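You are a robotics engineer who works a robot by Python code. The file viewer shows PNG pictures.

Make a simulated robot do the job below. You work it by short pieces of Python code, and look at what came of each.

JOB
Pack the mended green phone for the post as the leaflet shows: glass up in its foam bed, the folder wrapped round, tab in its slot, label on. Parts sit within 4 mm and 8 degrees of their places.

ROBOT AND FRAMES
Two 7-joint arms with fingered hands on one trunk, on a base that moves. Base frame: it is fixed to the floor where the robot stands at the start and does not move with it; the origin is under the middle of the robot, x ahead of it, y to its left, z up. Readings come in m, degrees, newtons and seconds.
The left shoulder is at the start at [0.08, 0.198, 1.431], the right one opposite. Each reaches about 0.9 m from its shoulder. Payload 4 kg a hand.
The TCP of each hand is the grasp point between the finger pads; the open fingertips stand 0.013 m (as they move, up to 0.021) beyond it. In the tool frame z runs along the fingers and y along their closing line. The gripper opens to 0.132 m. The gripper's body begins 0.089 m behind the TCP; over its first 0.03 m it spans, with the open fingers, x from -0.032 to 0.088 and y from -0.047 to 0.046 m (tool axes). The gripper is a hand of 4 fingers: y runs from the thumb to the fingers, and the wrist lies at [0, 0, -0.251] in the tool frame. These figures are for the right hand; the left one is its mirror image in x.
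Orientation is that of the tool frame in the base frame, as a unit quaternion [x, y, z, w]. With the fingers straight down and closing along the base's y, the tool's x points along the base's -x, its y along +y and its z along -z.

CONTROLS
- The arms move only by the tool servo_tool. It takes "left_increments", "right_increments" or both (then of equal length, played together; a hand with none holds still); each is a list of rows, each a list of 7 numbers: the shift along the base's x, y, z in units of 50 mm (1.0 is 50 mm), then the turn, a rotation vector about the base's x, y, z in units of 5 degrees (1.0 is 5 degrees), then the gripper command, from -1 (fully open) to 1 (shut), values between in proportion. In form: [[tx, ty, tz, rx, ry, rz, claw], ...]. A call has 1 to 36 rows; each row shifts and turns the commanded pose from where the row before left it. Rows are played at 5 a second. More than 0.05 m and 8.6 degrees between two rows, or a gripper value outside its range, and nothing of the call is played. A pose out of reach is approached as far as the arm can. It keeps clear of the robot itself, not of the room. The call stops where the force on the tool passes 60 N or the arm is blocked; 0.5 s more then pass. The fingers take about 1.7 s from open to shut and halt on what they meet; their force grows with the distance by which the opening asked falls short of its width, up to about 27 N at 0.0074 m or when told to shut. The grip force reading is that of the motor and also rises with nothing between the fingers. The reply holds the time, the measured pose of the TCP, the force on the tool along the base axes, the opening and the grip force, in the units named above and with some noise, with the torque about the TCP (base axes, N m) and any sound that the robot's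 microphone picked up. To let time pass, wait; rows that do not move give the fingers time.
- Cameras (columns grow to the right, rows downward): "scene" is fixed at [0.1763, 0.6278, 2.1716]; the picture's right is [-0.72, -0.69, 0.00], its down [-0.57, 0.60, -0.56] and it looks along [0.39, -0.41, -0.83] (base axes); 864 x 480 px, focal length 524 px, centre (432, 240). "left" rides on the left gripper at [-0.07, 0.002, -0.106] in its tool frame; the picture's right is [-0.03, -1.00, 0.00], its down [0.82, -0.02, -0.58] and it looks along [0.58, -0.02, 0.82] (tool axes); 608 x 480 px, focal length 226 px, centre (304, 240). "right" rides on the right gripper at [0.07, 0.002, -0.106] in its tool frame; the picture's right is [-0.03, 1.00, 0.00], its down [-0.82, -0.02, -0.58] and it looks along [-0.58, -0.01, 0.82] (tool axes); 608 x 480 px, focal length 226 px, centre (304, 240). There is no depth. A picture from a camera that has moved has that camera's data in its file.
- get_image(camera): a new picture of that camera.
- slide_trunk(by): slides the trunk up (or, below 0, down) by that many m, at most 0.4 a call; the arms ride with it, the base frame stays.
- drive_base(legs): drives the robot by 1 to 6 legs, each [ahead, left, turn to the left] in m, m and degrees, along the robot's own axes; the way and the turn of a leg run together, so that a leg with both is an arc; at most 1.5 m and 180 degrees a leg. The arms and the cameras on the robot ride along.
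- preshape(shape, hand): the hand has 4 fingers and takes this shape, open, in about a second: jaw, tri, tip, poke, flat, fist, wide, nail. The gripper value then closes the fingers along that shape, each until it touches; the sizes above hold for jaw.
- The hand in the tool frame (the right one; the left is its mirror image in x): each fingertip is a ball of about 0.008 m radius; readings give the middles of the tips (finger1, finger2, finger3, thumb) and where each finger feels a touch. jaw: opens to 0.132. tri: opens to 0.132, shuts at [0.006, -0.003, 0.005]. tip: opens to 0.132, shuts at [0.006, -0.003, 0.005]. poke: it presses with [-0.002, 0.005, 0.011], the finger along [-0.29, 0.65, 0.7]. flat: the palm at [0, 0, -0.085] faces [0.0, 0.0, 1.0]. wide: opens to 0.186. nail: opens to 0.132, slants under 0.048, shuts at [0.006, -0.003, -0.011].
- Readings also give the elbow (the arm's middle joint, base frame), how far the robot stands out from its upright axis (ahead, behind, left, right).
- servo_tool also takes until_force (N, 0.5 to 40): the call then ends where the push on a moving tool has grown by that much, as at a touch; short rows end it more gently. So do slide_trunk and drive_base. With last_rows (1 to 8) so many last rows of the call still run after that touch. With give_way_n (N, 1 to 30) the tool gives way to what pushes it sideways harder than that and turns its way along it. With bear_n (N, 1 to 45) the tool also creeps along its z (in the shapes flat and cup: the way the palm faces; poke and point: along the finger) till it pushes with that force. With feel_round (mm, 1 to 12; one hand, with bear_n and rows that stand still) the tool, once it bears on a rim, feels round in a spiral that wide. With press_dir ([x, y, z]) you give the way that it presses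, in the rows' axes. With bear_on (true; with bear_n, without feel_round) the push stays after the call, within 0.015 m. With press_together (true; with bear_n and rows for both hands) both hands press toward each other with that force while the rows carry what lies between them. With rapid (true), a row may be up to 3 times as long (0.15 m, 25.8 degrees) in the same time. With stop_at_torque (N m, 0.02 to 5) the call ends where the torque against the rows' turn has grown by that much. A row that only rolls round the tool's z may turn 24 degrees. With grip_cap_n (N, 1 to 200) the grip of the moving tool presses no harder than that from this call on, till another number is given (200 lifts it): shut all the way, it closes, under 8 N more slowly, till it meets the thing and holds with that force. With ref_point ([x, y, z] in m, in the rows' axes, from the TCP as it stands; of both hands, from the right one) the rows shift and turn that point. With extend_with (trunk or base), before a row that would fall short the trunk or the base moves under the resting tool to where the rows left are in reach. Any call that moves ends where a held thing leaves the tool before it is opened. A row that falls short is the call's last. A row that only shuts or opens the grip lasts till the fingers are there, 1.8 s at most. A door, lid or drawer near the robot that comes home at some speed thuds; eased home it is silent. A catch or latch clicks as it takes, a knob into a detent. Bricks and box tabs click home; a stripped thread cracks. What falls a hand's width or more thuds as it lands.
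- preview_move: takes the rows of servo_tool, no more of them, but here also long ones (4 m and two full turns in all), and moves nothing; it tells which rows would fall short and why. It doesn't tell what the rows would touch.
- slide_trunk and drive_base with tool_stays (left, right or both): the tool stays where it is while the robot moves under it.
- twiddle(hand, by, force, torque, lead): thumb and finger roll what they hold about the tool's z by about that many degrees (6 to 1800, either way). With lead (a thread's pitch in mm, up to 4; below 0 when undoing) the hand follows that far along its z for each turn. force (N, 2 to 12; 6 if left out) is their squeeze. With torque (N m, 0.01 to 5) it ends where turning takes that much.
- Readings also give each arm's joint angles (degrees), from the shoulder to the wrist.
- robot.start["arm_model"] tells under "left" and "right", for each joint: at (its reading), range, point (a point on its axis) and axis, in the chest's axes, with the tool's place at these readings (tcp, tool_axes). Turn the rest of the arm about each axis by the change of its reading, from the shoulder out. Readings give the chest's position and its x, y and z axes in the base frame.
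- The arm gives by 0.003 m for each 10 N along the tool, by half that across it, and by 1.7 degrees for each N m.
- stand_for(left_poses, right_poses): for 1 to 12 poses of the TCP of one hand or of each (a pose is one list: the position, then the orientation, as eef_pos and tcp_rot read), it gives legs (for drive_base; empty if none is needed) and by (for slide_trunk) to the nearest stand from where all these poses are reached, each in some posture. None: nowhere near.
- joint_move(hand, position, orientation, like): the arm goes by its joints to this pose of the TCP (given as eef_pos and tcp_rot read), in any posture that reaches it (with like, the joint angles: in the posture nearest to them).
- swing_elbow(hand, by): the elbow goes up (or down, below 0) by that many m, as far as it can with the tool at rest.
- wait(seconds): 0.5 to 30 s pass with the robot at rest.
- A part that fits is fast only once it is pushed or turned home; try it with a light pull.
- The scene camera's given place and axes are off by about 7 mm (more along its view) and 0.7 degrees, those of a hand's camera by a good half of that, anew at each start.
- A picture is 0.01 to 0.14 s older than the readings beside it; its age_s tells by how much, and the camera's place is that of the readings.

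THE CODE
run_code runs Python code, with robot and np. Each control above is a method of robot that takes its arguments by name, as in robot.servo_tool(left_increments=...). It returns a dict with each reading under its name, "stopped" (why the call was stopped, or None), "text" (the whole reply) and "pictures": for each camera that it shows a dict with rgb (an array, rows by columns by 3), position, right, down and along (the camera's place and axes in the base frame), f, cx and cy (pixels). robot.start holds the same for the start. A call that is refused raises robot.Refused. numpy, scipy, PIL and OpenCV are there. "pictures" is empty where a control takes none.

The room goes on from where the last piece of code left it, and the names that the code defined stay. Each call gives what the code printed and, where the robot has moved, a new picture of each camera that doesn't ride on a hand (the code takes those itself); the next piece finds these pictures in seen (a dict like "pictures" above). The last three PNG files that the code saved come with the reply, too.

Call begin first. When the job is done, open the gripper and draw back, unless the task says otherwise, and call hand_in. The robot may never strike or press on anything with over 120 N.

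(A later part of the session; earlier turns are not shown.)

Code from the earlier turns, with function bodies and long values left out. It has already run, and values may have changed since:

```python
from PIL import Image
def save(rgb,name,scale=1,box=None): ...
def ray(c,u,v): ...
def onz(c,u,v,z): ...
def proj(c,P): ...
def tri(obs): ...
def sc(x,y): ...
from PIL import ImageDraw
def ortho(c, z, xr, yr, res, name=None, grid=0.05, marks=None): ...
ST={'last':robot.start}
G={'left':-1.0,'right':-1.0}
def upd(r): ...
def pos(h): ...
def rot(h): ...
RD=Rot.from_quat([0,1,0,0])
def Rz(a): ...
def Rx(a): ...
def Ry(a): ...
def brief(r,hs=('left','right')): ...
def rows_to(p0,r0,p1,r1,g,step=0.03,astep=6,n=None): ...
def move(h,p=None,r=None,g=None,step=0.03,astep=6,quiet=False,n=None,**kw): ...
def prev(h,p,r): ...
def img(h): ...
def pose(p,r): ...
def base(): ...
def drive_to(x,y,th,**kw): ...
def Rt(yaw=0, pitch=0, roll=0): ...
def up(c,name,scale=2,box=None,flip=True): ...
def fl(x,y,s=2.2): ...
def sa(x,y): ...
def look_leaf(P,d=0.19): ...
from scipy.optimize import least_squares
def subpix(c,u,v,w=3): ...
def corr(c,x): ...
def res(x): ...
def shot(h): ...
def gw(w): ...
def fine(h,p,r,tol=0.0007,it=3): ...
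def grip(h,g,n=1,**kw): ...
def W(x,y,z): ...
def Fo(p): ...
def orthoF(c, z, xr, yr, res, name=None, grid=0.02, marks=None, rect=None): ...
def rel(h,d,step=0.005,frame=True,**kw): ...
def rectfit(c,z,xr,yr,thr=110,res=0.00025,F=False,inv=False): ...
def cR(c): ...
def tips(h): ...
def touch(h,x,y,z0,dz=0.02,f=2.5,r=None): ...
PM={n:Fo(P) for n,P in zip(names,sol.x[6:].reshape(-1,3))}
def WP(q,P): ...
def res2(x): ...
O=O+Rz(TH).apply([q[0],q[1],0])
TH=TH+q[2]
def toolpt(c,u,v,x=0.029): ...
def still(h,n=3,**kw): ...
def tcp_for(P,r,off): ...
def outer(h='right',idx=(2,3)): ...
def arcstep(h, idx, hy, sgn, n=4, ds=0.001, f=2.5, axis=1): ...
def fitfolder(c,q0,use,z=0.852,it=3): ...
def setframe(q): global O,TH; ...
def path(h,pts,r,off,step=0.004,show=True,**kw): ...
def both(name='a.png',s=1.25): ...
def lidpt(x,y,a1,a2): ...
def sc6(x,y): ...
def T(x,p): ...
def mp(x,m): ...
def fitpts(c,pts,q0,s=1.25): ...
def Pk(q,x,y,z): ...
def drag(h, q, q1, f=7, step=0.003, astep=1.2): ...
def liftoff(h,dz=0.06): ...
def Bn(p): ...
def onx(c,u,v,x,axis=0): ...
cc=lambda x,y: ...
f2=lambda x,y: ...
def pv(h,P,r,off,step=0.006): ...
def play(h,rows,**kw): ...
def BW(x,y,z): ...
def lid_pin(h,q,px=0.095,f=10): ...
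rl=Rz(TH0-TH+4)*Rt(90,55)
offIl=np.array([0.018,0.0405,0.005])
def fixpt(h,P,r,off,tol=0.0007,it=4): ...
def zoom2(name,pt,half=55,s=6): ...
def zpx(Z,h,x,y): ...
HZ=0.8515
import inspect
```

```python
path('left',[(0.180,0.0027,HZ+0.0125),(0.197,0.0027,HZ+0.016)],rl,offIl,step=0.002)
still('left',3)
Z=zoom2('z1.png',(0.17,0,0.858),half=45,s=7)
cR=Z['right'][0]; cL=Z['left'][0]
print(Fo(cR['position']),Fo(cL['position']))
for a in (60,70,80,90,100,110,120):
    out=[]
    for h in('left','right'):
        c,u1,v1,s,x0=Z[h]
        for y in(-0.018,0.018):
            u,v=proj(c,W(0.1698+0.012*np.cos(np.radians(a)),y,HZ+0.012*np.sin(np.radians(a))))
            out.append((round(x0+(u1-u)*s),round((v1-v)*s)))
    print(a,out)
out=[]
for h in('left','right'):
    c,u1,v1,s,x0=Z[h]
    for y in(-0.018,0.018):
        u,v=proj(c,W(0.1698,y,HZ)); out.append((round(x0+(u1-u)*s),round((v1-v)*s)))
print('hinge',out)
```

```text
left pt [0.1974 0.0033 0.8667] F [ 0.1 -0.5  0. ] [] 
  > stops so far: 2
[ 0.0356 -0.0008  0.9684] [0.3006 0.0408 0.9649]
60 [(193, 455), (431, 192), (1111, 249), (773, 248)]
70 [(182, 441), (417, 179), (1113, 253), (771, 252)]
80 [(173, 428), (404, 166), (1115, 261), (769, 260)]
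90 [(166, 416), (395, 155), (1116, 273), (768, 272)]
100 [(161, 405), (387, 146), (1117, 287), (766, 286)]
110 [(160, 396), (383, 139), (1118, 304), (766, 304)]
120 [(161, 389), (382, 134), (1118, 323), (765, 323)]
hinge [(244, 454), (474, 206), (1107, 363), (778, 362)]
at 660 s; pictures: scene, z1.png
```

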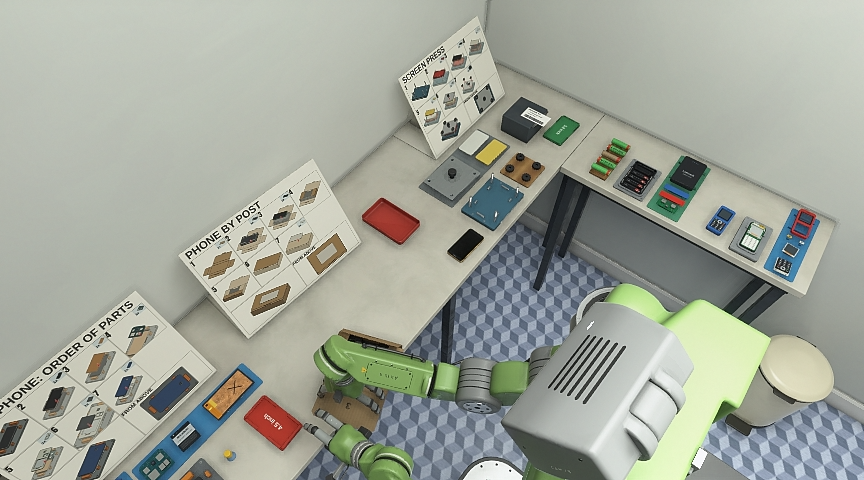

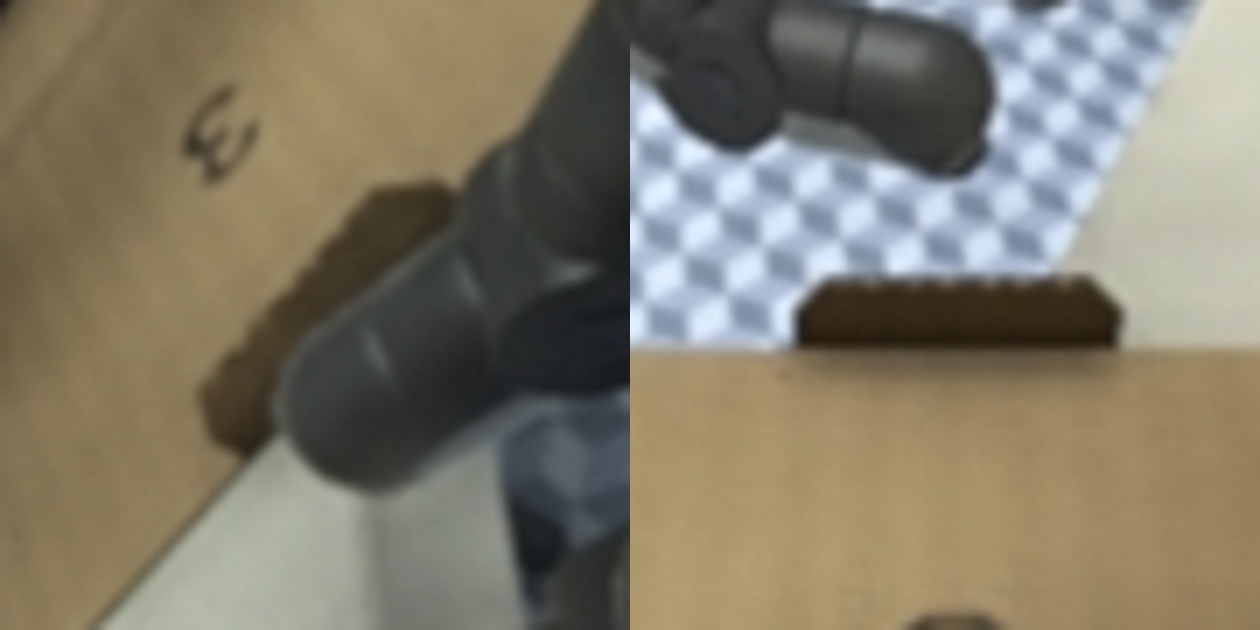

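```python
path('left',[(0.195,0.0027,HZ+0.028),(0.170,0.0027,HZ+0.028)],rl,offIl,step=0.004)
r=path('left',[(0.158,0.0027,HZ+0.028),(0.157,0.0027,HZ+0.0135)],rl,offIl,step=0.002,until_force=2.0)
print(tips('left'),r['left_touch'] if 'left_touch' in r else None, r['right_force'])
both('now.png')
```

```text
left pt [0.1694 0.0026 0.8792] F [ 0.   0.  -0.6] [] 
  > stops so far: 2
left pt [0.1576 0.0023 0.8658] F [ 0.8  0.  -0.7] [] 
  > stops so far: 2
[[ 0.1914 -0.0097  0.8657]
 [ 0.1581  0.0022  0.8661]
 [ 0.143  -0.0423  0.9316]
 [ 0.1775 -0.0539  0.9322]] None [0.4, -0.5, 7.4]
at 666 s; pictures: scene, now.png
```

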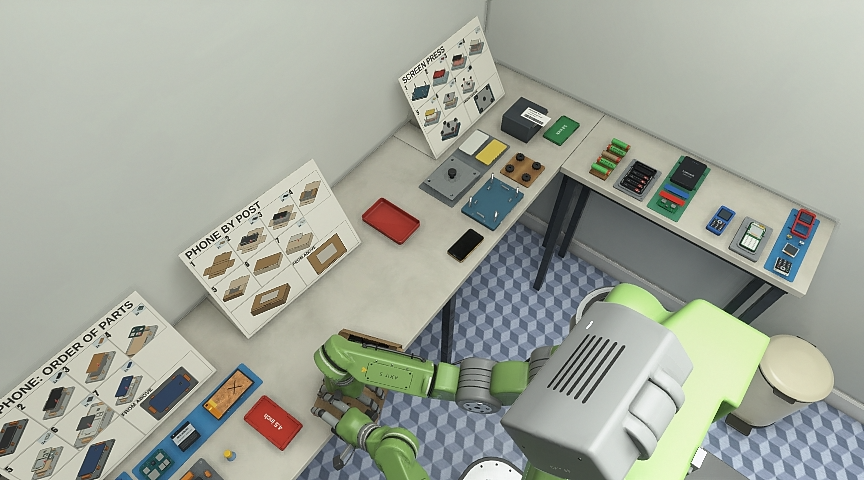

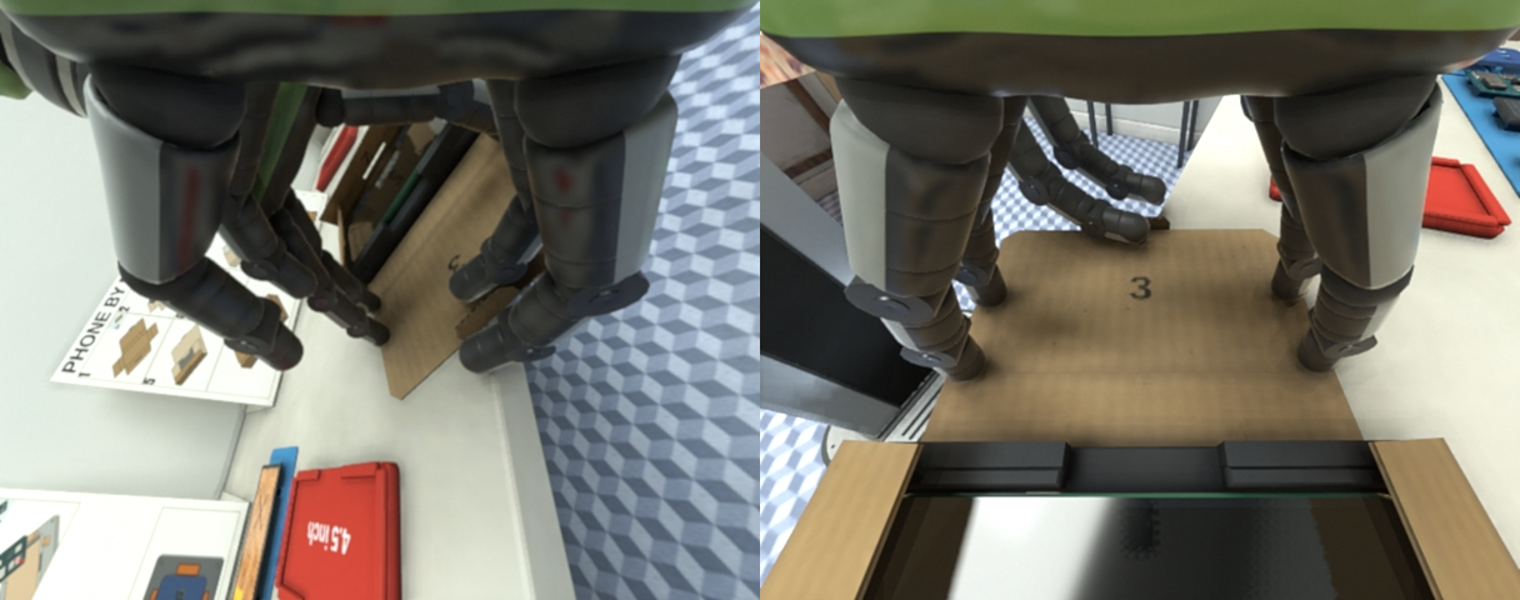

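```python
def tabviews(name):
    Z=zoom2(name,(0.17,0,0.858),half=45,s=7)
    I=Image.open(name); d=ImageDraw.Draw(I)
    for h in('left','right'):
        c,u1,v1,s,x0=Z[h]
        for a,col in((0,'white'),(45,'blue'),(60,'cyan'),(75,'green'),(90,'red'),(105,'yellow')):
            L=0 if a==0 else 0.012
            for y in(-0.014,0.014):
                u,v=proj(c,W(0.1698+L*np.cos(np.radians(a)),y,HZ+L*np.sin(np.radians(a))))
                x,yv=x0+(u1-u)*s,(v1-v)*s
                d.ellipse([x-2,yv-2,x+2,yv+2],fill=col)
    I.save(name); return Z
r=path('left',[(0.1605,0.0027,HZ+0.0125),(0.1650,0.0027,HZ+0.0125)],rl,offIl,step=0.0008)
print(r.get('left_touch'))
Z=tabviews('z1.png')
r=path('left',[(0.157,0.0027,HZ+0.014)],rl,offIl,step=0.002)
still('left',2)
Z=tabviews('z2.png')
```

```text
left pt [0.1652 0.0012 0.8642] F [-1.   0.7  0.8] [False, True, False, False] 
  > stops so far: 2
[None, [0.0127, 0.053, -0.0061], None, None]
left pt [0.1579 0.002  0.8647] F [0.1 1.2 0. ] [] 
  > stops so far: 2
at 671 s; pictures: scene, z1.png, z2.png
```

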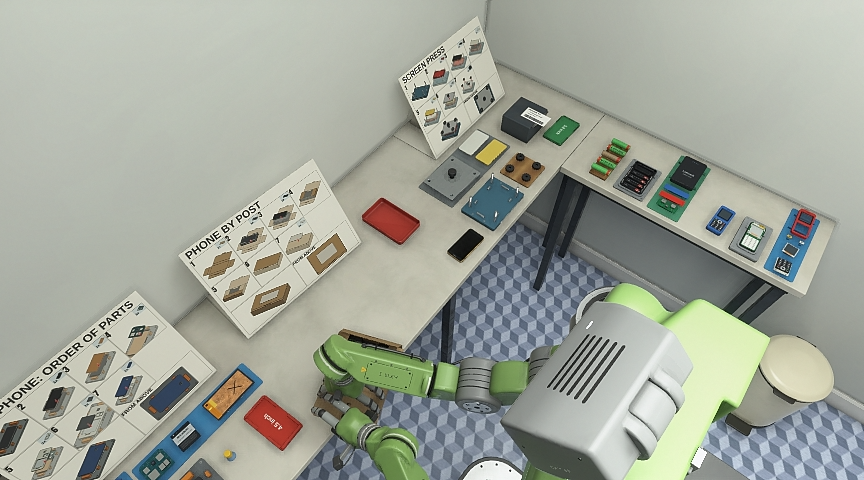

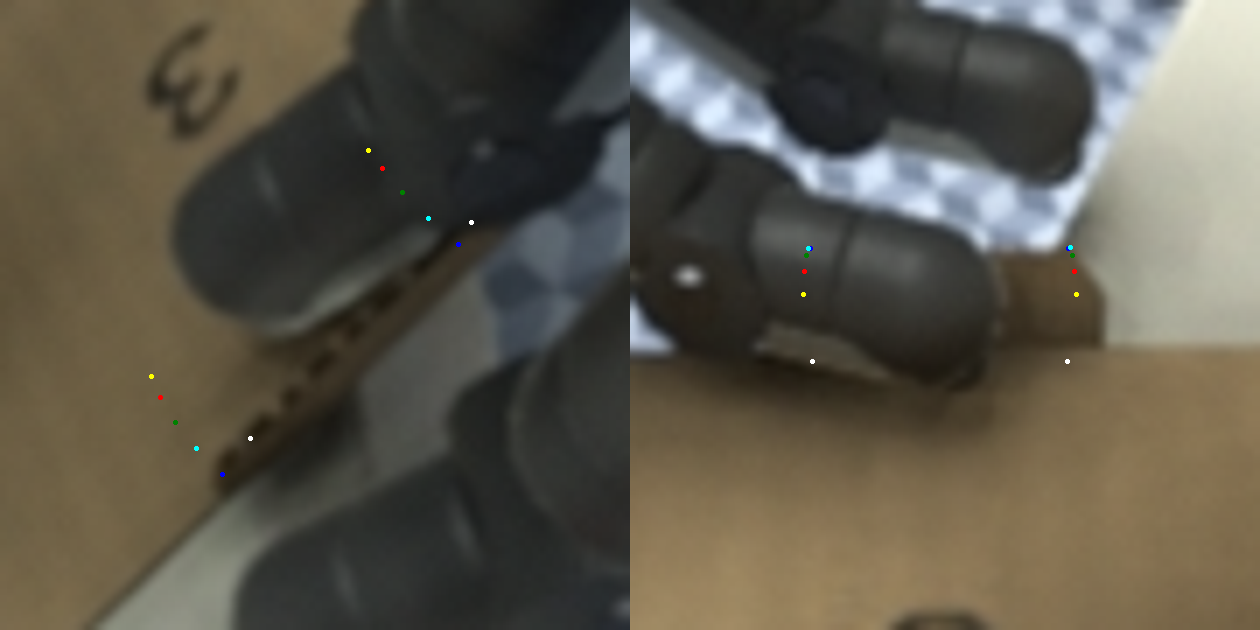

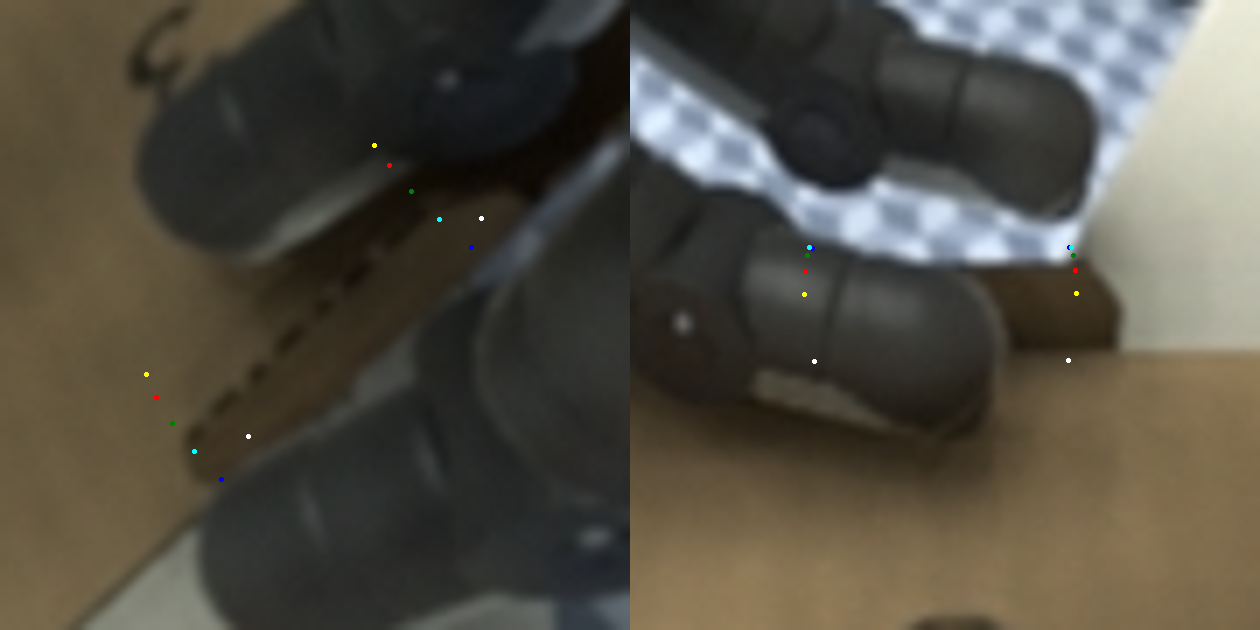

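```python
def linefit(obs,x0):
    # a line along pkg y at (x,z); obs: (cam,u,v)
    def f(q):
        e=[]
        for c,u,v in obs:
            a=proj(c,W(q[0],-0.02,q[1])); b=proj(c,W(q[0],0.02,q[1])); d=(b-a)/np.linalg.norm(b-a)
            e.append(d[0]*(v-a[1])-d[1]*(u-a[0]))
        return e
    r=least_squares(f,x0); return r.x,np.round(r.fun,2)
tip,e=linefit([zpx(Z,'left',*p) for p in [(195,437),(258,372),(322,310),(380,250)]]+[zpx(Z,'right',*p) for p in [(990,266),(1060,265)]],[0.17,0.863]); print(tip,e)
hg,e=linefit([zpx(Z,'left',*p) for p in [(82,626),(196,514)]]+[zpx(Z,'right',*p) for p in [(1150,351),(1230,351),(680,351)]],[0.17,0.852]); print(hg,e)
d=tip-hg; print(np.linalg.norm(d),np.degrees(np.arctan2(d[1],d[0])))
```

```text
[0.1737 0.8612] [ 0.52  0.04 -0.03 -0.49 -0.06  0.06]
[0.1721 0.851 ] [ 0.38 -0.36 -0.04 -0.06  0.09]
0.010383722738020846 81.17683520761756
at 671 s; pictures: none, as the robot has not moved
```

```python
path('left',[(0.158,0.0027,HZ+0.028),(0.190,0.0027,HZ+0.028),(0.190,0.0027,HZ+0.0112)],rl,offIl,step=0.004)
fixpt('left',(0.186,0.0027,HZ+0.0112),rl,offIl,it=3)
path('left',[(0.179,0.0027,HZ+0.0112)],rl,offIl,step=0.001)
path('left',[(0.1768,0.0027,HZ+0.0112)],rl,offIl,step=0.0006)
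print(tips('left')[1])
Z=tabviews('z1.png')
path('left',[(0.180,0.0027,HZ+0.0125),(0.197,0.0027,HZ+0.018)],rl,offIl,step=0.002)
still('left',2)
Z=tabviews('z2.png')
```

```text
left pt [0.1888 0.0042 0.8617] F [-0.6  0.2  0.1] [] 
  > stops so far: 2
left fix [0.1863 0.0031 0.8627] [-0.2, 0.3, -0.3]
left pt [0.1794 0.0023 0.8617] F [0.1 0.2 0.3] [False, True, False, False] 
  > stops so far: 2
left pt [0.1765 0.0018 0.865 ] F [0.9 0.3 1. ] [False, True, False, False] 
  > stops so far: 2
[0.1766 0.0021 0.865 ]
left pt [0.1993 0.0025 0.8672] F [ 0.4  0.  -0.1] [] 
  > stops so far: 2
at 684 s; pictures: scene, z1.png, z2.png
```

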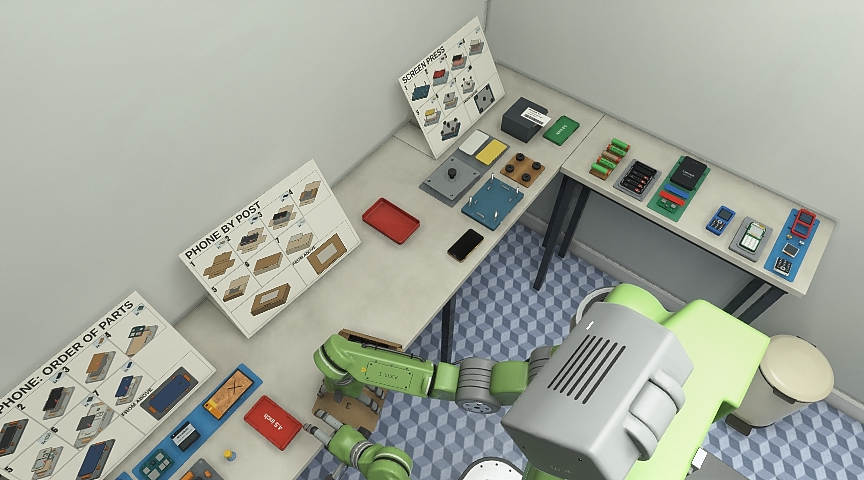

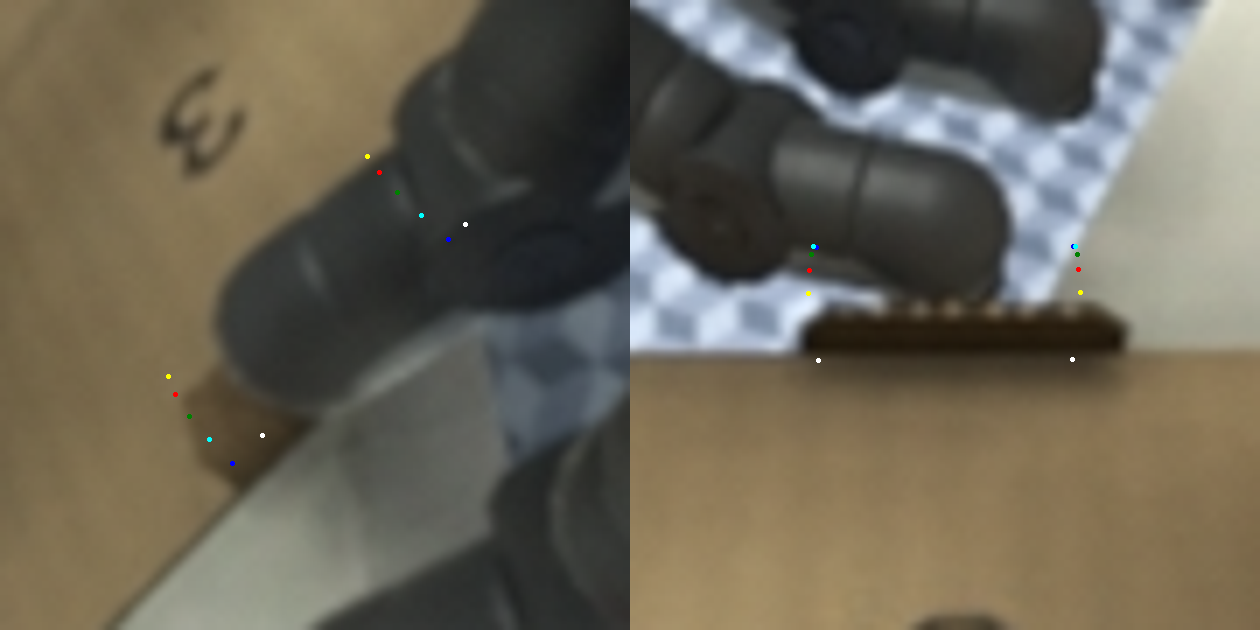

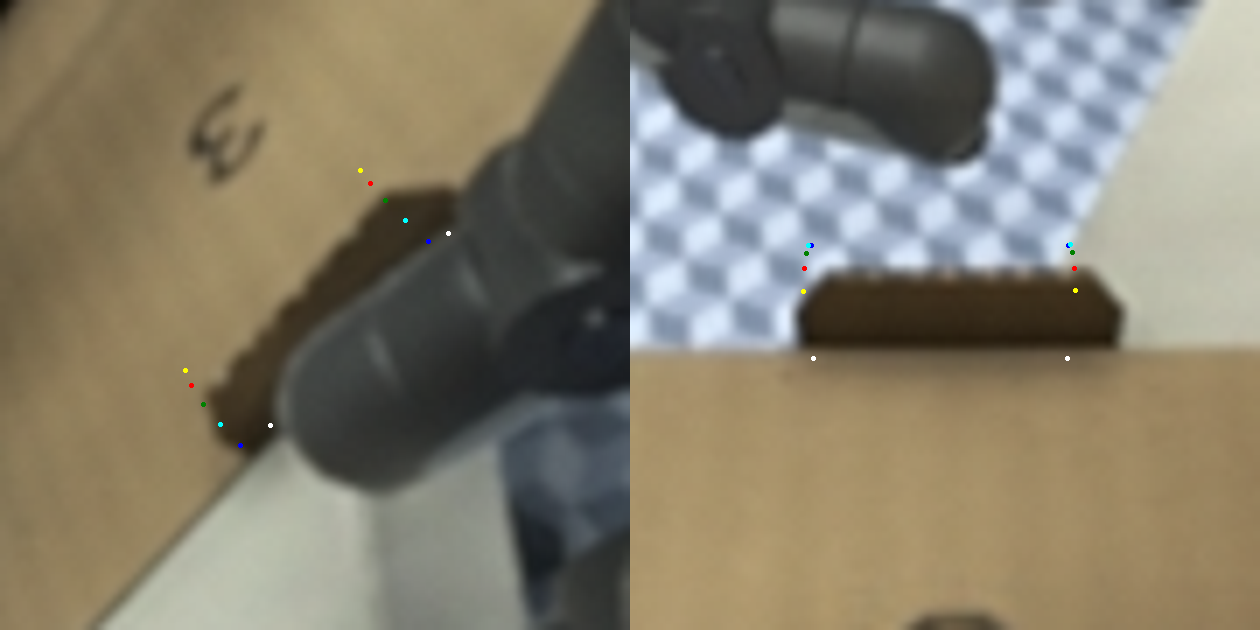

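```python
path('left',[(0.21,0.02,HZ+0.04)],rl,offIl,step=0.01)
liftoff('right',0.09)
rv=Rz(TH)*RD
rows=rows_to(pos('right'),rot('right'),W(-0.045,0,0.95),rv,G['right'],0.02,4)
x=robot.preview_move(right_increments=[[float(a) for a in w] for w in rows]); print(x['text'].split('\n')[0][:400])
move('right',W(-0.045,0,0.95),rv,step=0.02)
cR=shot('right'); cL=shot('left')
up(cR,'r.png',2); up(cL,'l.png',2)
```

```text
left pt [0.2086 0.0215 0.8916] F [0.4 0.2 0. ] [] 
  > stops so far: 2
right Fo [0.1004 0.0002 0.8646] F [0.6, -0.4, -0.8] 
right Fo [0.1013 0.0033 0.9569] F [-0.1, -0.6, 0.0] 
every row is in reach
right [0.6797 0.3367 0.9486] rpy [ -0.2   0.  117.5] F [-0.1, -0.2, -0.9] w 0.1306 gf 0.1
  > right joints allow a turn about the tool's z of: [250.0, -120.0]
  > stops so far: 2
at 691 s; pictures: scene, r.png, l.png
```

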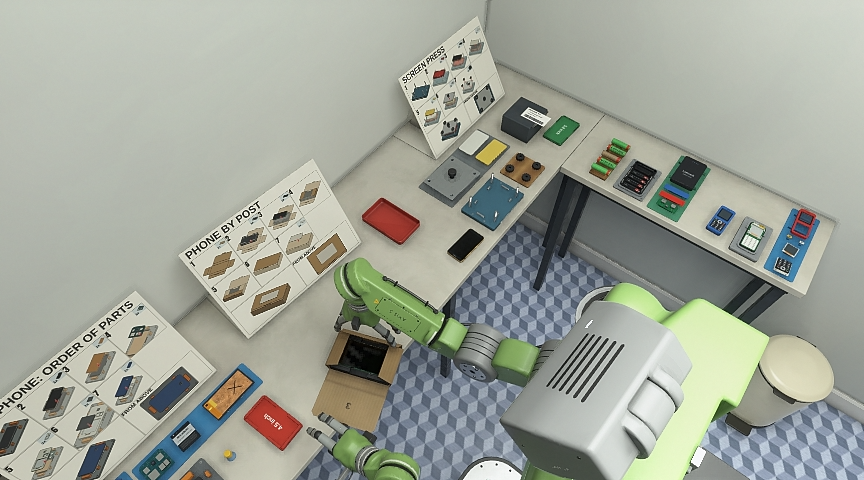

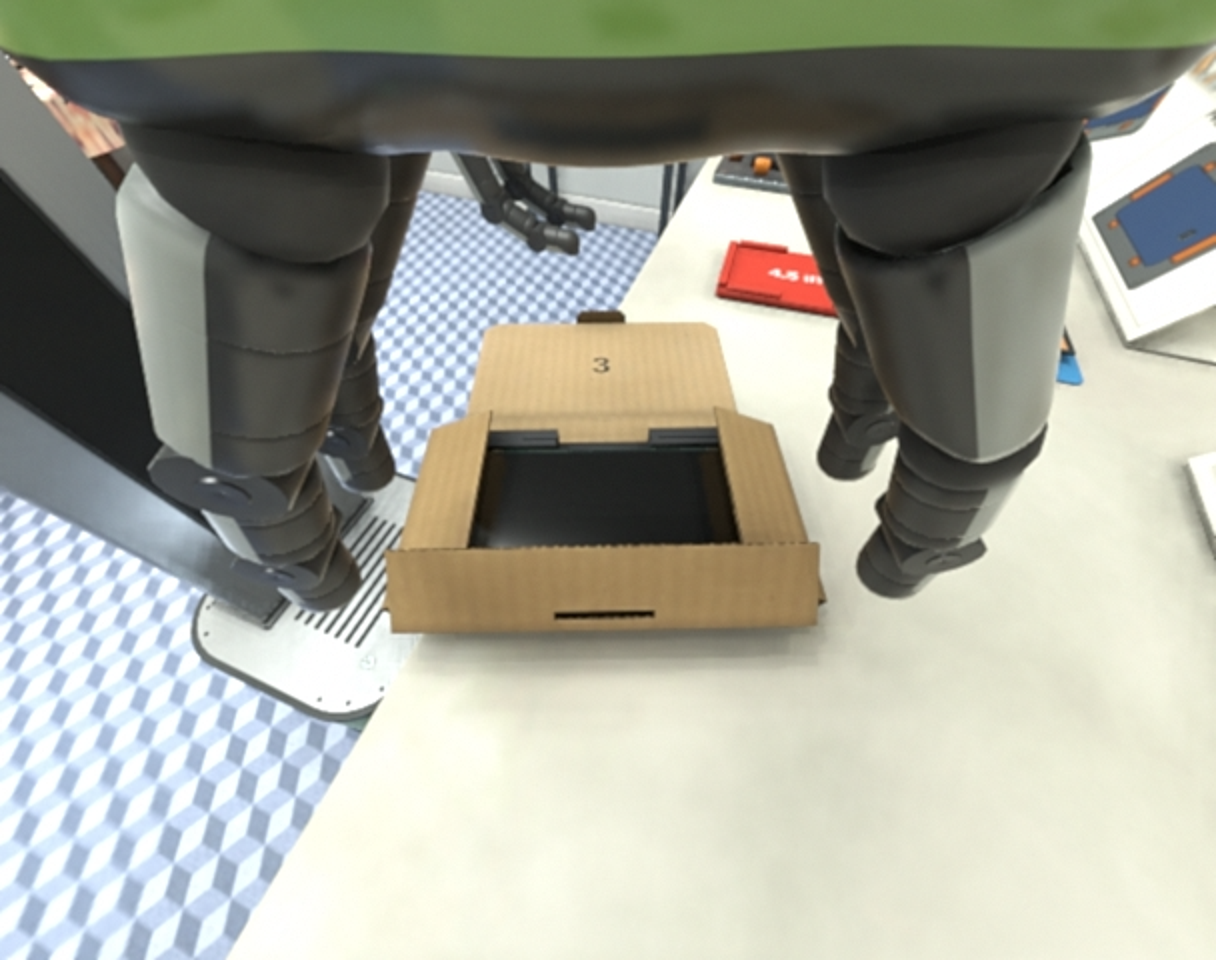

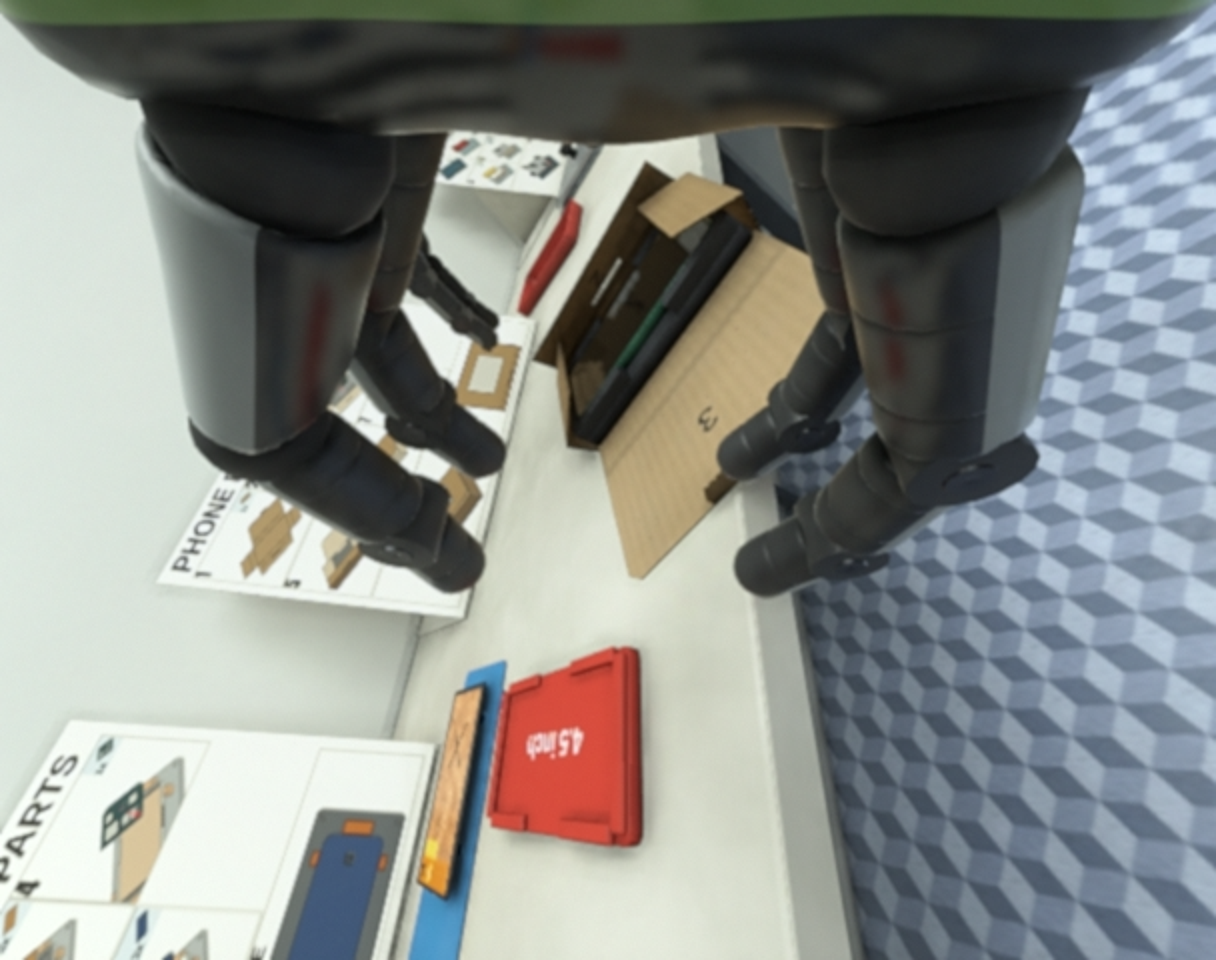

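```python
for a,b in(((386,550),(647,163)),((819,542),(534,360)),((492,411),(639,208)),((714,408),(558,345))):
    P,e=tri([(cR,*f2(*a)),(cL,*f2(*b))]); print(Fo(P),e)
for p in((392,633),(816,626),(555,616),(655,614)):
    print([Fo(onz(cR,*f2(*p),z)) for z in(0.875,0.878,0.881)])
for p in((470,410),(735,406),(486,330),(718,328)):
    print(Fo(onz(cR,*f2(*p),0.852)))
```

```text
[-0.0344  0.0784  0.9039] [0.8, 0.5]
[-0.0349 -0.0789  0.904 ] [1.7, 0.7]
[0.0297 0.0513 0.9098] [4.7, 4.1]
[ 0.0237 -0.0434  0.9115] [7.1, 4.4]
[array([-0.0557,  0.0826,  0.875 ]), array([-0.0566,  0.0812,  0.878 ]), array([-0.0575,  0.0798,  0.881 ])]
[array([-0.0564, -0.0837,  0.875 ]), array([-0.0573, -0.0823,  0.878 ]), array([-0.0582, -0.0809,  0.881 ])]
[array([-0.0503,  0.0193,  0.875 ]), array([-0.0513,  0.019 ,  0.878 ]), array([-0.0523,  0.0187,  0.881 ])]
[array([-0.0503, -0.0206,  0.875 ]), array([-0.0513, -0.0203,  0.878 ]), array([-0.0523, -0.02  ,  0.881 ])]
[0.0863 0.0799 0.852 ]
[ 0.0864 -0.0833  0.852 ]
[0.1649 0.0807 0.852 ]
[ 0.1639 -0.0853  0.852 ]
at 691 s; pictures: none, as the robot has not moved
```

```python
print(ST['last']['right_fingertips'])
tp=np.array(ST['last']['right_fingertips'])
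offR=np.array([-0.018,0,tp[:,2].mean()]); print(offR)
path('right',[(-0.050,-0.001,0.925),(-0.049,-0.001,0.912)],rv,offR,step=0.008)
fixpt('right',(-0.048,-0.001,0.911),rv,offR,it=2)
r=path('right',[(-0.044,-0.001,0.9065),(-0.0372,-0.001,0.9022),(-0.0319,-0.001,0.8975),(-0.0275,-0.001,0.892),(-0.0255,-0.001,0.8885)],rv,offR,step=0.0015,until_force=9)
print(tips('right'),r.get('right_touch'))
both('now.png')
```

```text
[[0.0178, 0.0732, 0.0059], [-0.0177, 0.0727, 0.0067], [-0.0183, -0.0727, 0.0053], [0.0188, -0.0722, 0.0054]]
[-0.018   0.      0.0058]
right pt [-0.0501 -0.0013  0.9125] F [-0.3  0.8  0.4] [] 
  > stops so far: 2
right fix [-0.0486  0.0002  0.9113] [0.5, -0.9, -0.4]
right pt [-0.0243 -0.0028  0.8893] F [ 0.2 -0.1  2.6] [False, True, True, False] 
  > stops so far: 2
[[-0.06    0.0704  0.8893]
 [-0.0239  0.0707  0.8909]
 [-0.0248 -0.0756  0.8889]
 [-0.0612 -0.075   0.8896]] [None, [-0.0197, 0.0729, 0.012], [-0.0199, -0.0737, 0.0123], None]
at 699 s; pictures: scene, now.png
```

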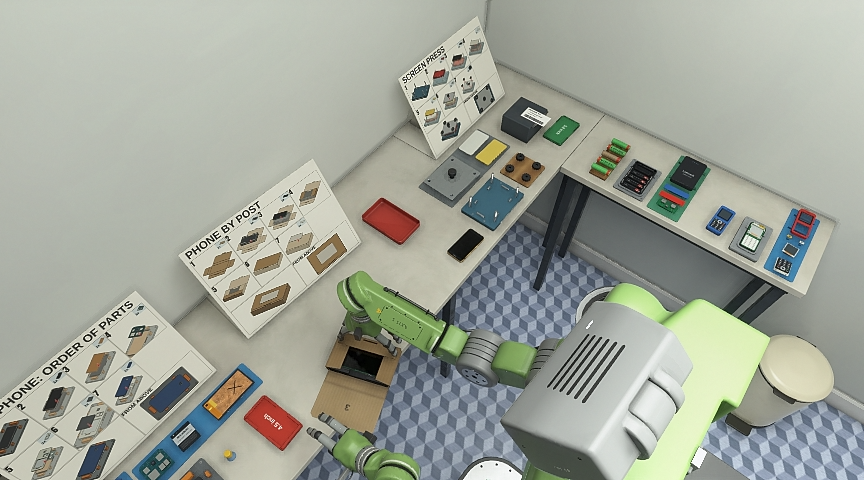

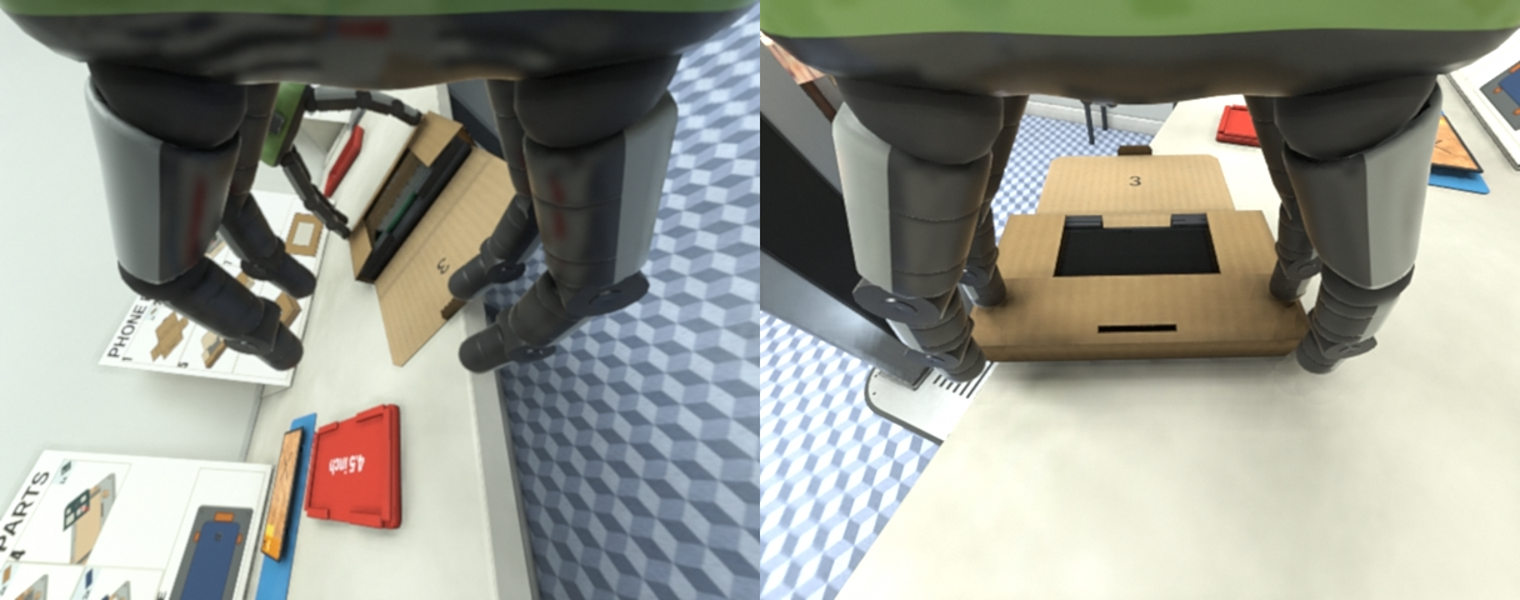

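```python
r=still('right',6,bear_n=9,bear_on=True); print(tips('right'),r['right_force'],r.get('right_touch'))
cR=shot('right'); cL=shot('left')
orthoF(cL,0.852,(0.03,0.2),(-0.11,0.11),0.00025,'o.png',0.02,[PM[k] for k in('cL1','cL2','cR1','cR2','tL','tR','n3')])
up(cR,'r.png',2)
def lidball(a1,a2,s0=0.068,rr=0.0088):
    a=np.radians(a1); ph=np.radians(a1+a2); s=s0-0.0085*ph
    T=np.array([0.0495+0.029*np.cos(a),HZ+0.029*np.sin(a)])
    return T+s*np.array([np.cos(ph),np.sin(ph)])+rr*np.array([np.sin(ph),-np.cos(ph)])
ARC=[lidball(a,a*0.68) for a in range(0,81,5)]
print(np.array(ARC))
print(ST['last']['left_elbow'] if 'left_elbow' in ST['last'] else [k for k in ST['last']], ST['last'].get('right_elbow'))
rows=[];p=pos('left');r0=rot('left')
for P in [(0.20,0.12,0.87),(0.147,0.11,0.836),(0.147,0.062,0.836)]+[(a[0],0.062,a[1]) for a in ARC[::2]]:
    q=tcp_for(W(*P),rl,offIl); rows+=rows_to(p,r0,q,rl,G['left'],0.045,4); p=q;r0=rl
x=robot.preview_move(left_increments=[[float(a) for a in w] for w in rows]); print(len(rows),x['text'].split('\n')[0][:600])
```

```text
[[-0.058   0.0717  0.8829]
 [-0.023   0.073   0.8836]
 [-0.0225 -0.0756  0.8834]
 [-0.0592 -0.0737  0.883 ]] [-0.3, -0.4, 6.7] [None, [-0.018, 0.0746, 0.0106], [-0.0179, -0.0739, 0.0107], None]
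[[0.1465 0.8427]
 [0.1457 0.8551]
 [0.1433 0.867 ]
 [0.1394 0.8784]
 [0.1341 0.889 ]
 [0.1276 0.8985]
 [0.12   0.907 ]
 [0.1115 0.9143]
 [0.1023 0.9202]
 [0.0927 0.9248]
 [0.0827 0.928 ]
 [0.0727 0.9299]
 [0.0627 0.9304]
 [0.053  0.9296]
 [0.0438 0.9276]
 [0.0351 0.9246]
 [0.0272 0.9206]]
[0.0594, 0.6126, 1.0505] [0.386, 0.2476, 1.1024]
16 every row is in reach
at 701 s; pictures: scene, o.png, r.png
```

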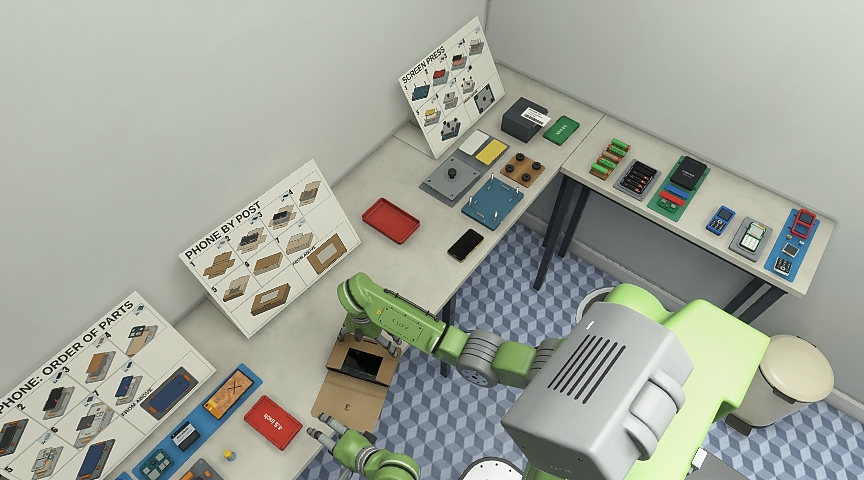

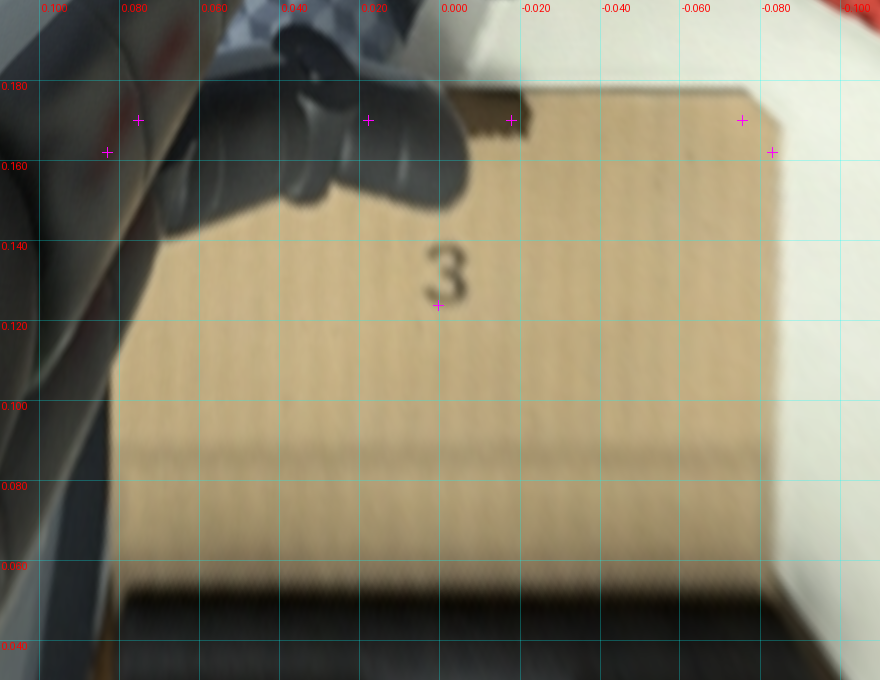

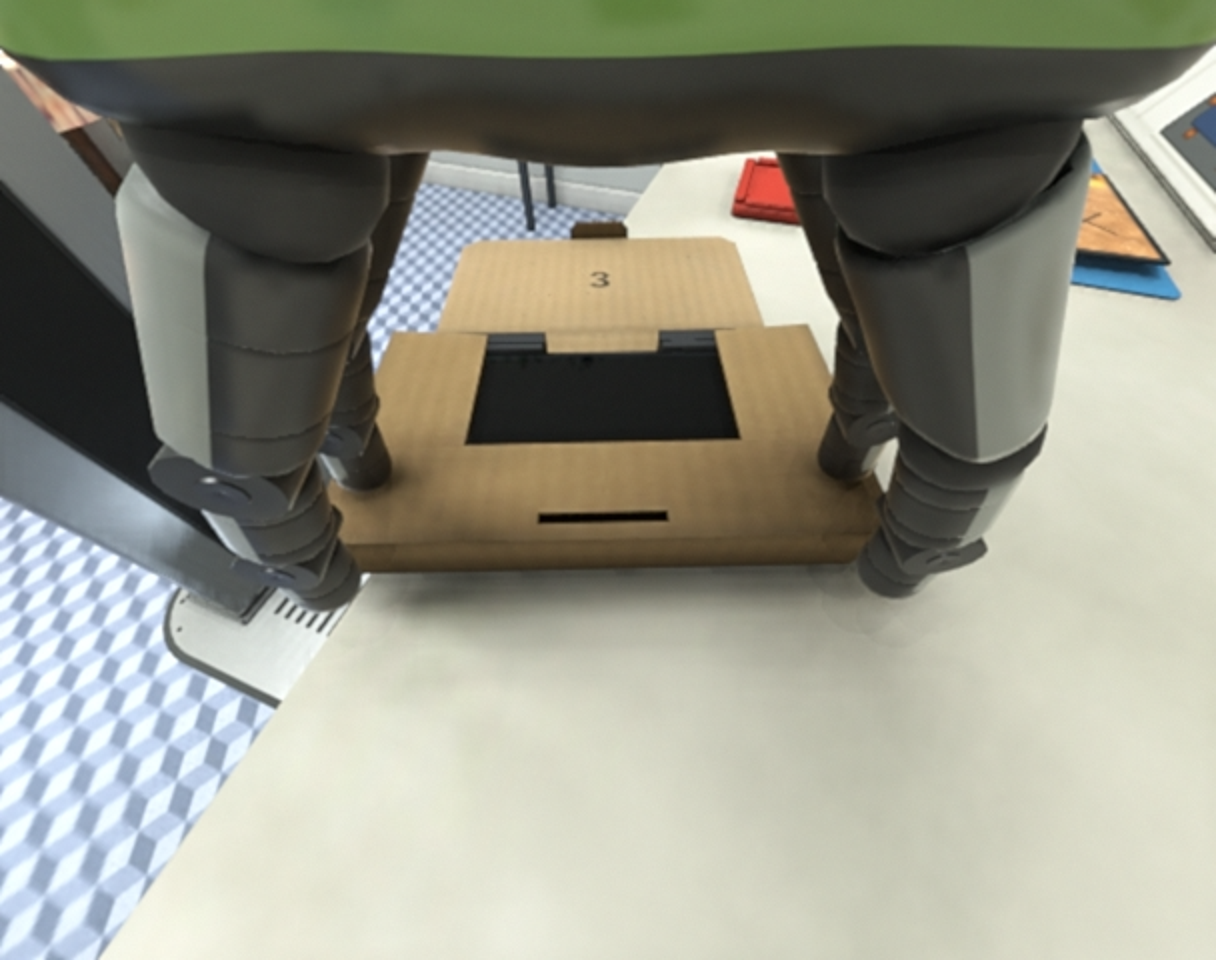

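```python
q,e=fitpts(cR,{'n3':(599.5,280.5),'cL2':(472,239.5),'cR2':(724,237),'tL':(571,239),'tR':(627,238.5)},[0.007,0,0],2); print(q,e)
print(Fo(onz(cR,*f2(600,570),0.851)),Fo(onz(cR,*f2(380,572),0.851)),Fo(onz(cR,*f2(850,565),0.851)))
setframe([0.0075,-0.001,-0.4])
r=still('right',4,bear_n=11,bear_on=True); print(tips('right'),r['right_force'])
path('left',[(0.185,0.115,0.885),(0.147,0.112,0.86),(0.147,0.108,0.836)],rl,offIl,step=0.012)
r=path('left',[(0.147,0.064,0.836)],rl,offIl,step=0.005,until_force=2.5)
print(tips('left'))
both('now.png')
```

```text
[ 0.0038 -0.0008 -0.2533] 2.0847575241848517
[-0.0456  0.0013  0.851 ] [-0.0443  0.0754  0.851 ] [-0.0461 -0.0837  0.851 ]
frame [0.6554 0.3823 0.    ] 116.8289027000773
[[-0.066   0.0723  0.8826]
 [-0.031   0.0738  0.8833]
 [-0.0293 -0.0748  0.883 ]
 [-0.0664 -0.0731  0.8833]] [-1.1, 1.5, 11.1]
left pt [0.146  0.1064 0.8359] F [-0.1 -0.2 -0.7] [] 
  > stops so far: 2
left pt [0.1486 0.0642 0.8356] F [-0.7 -0.4  0.7] [] 
  > stops so far: 2
[[0.1824 0.0521 0.8356]
 [0.1487 0.0645 0.8356]
 [0.134  0.0199 0.9016]
 [0.1685 0.0082 0.9022]]
at 707 s; pictures: scene, now.png
```

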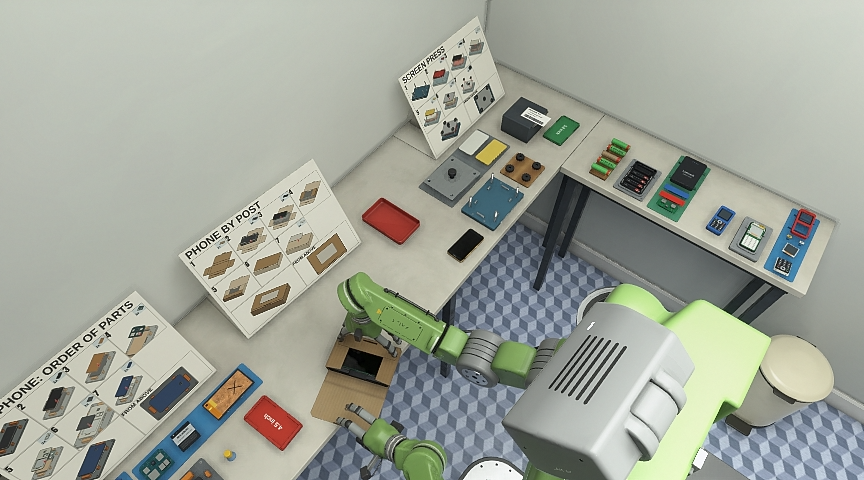

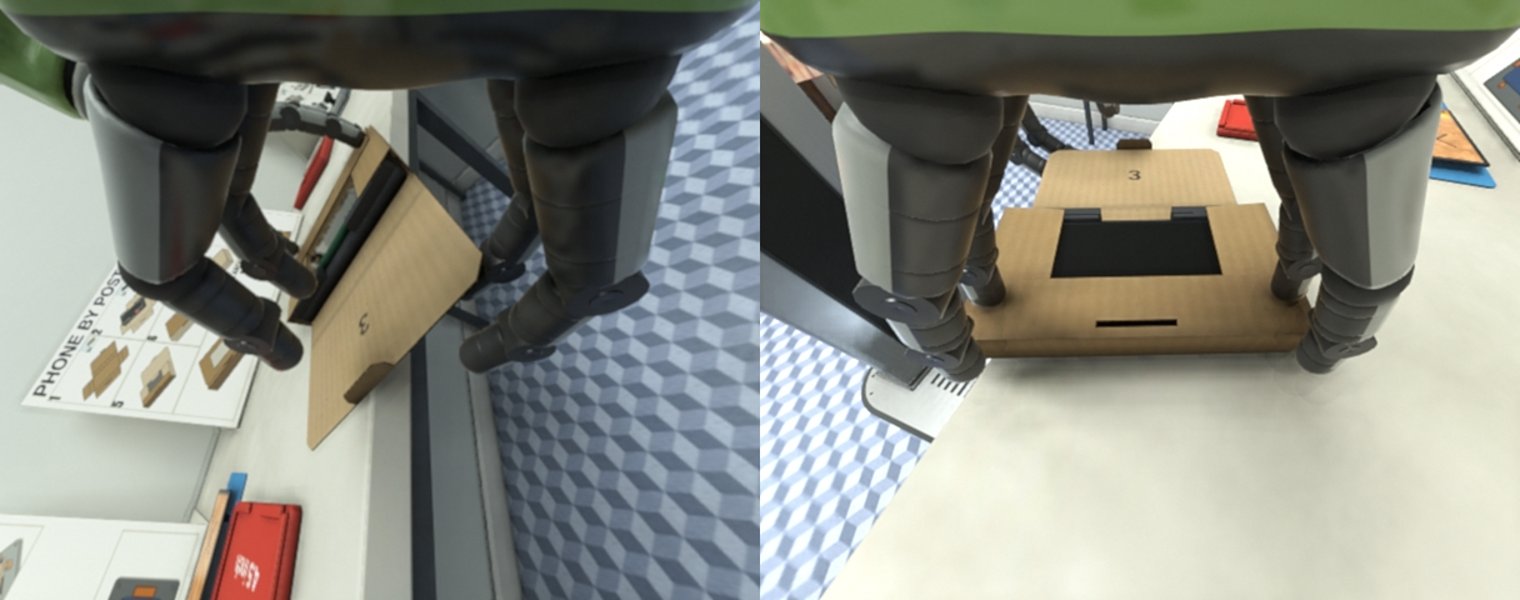

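```python
setframe([-0.0025,0,0])
r=path('left',[(a[0],0.064,a[1]) for a in ARC[:9]],rl,offIl,step=0.003,until_force=6)
print(r.get('left_touch'),r['right_force'],tips('right')[1:3])
both('now.png')
```

```text
frame [0.6566 0.3801 0.    ] 116.8289027000773
left pt [0.1015 0.063  0.9198] F [ 0.6 -0.5  0.4] [False, True, False, False] 
  > stops so far: 2
[None, [0.0244, 0.0366, 0.0055], None, None] [0.1, -0.6, 10.0] [[-0.0279  0.0704  0.8819]
 [-0.0279 -0.0753  0.8827]]
at 716 s; pictures: scene, now.png
```

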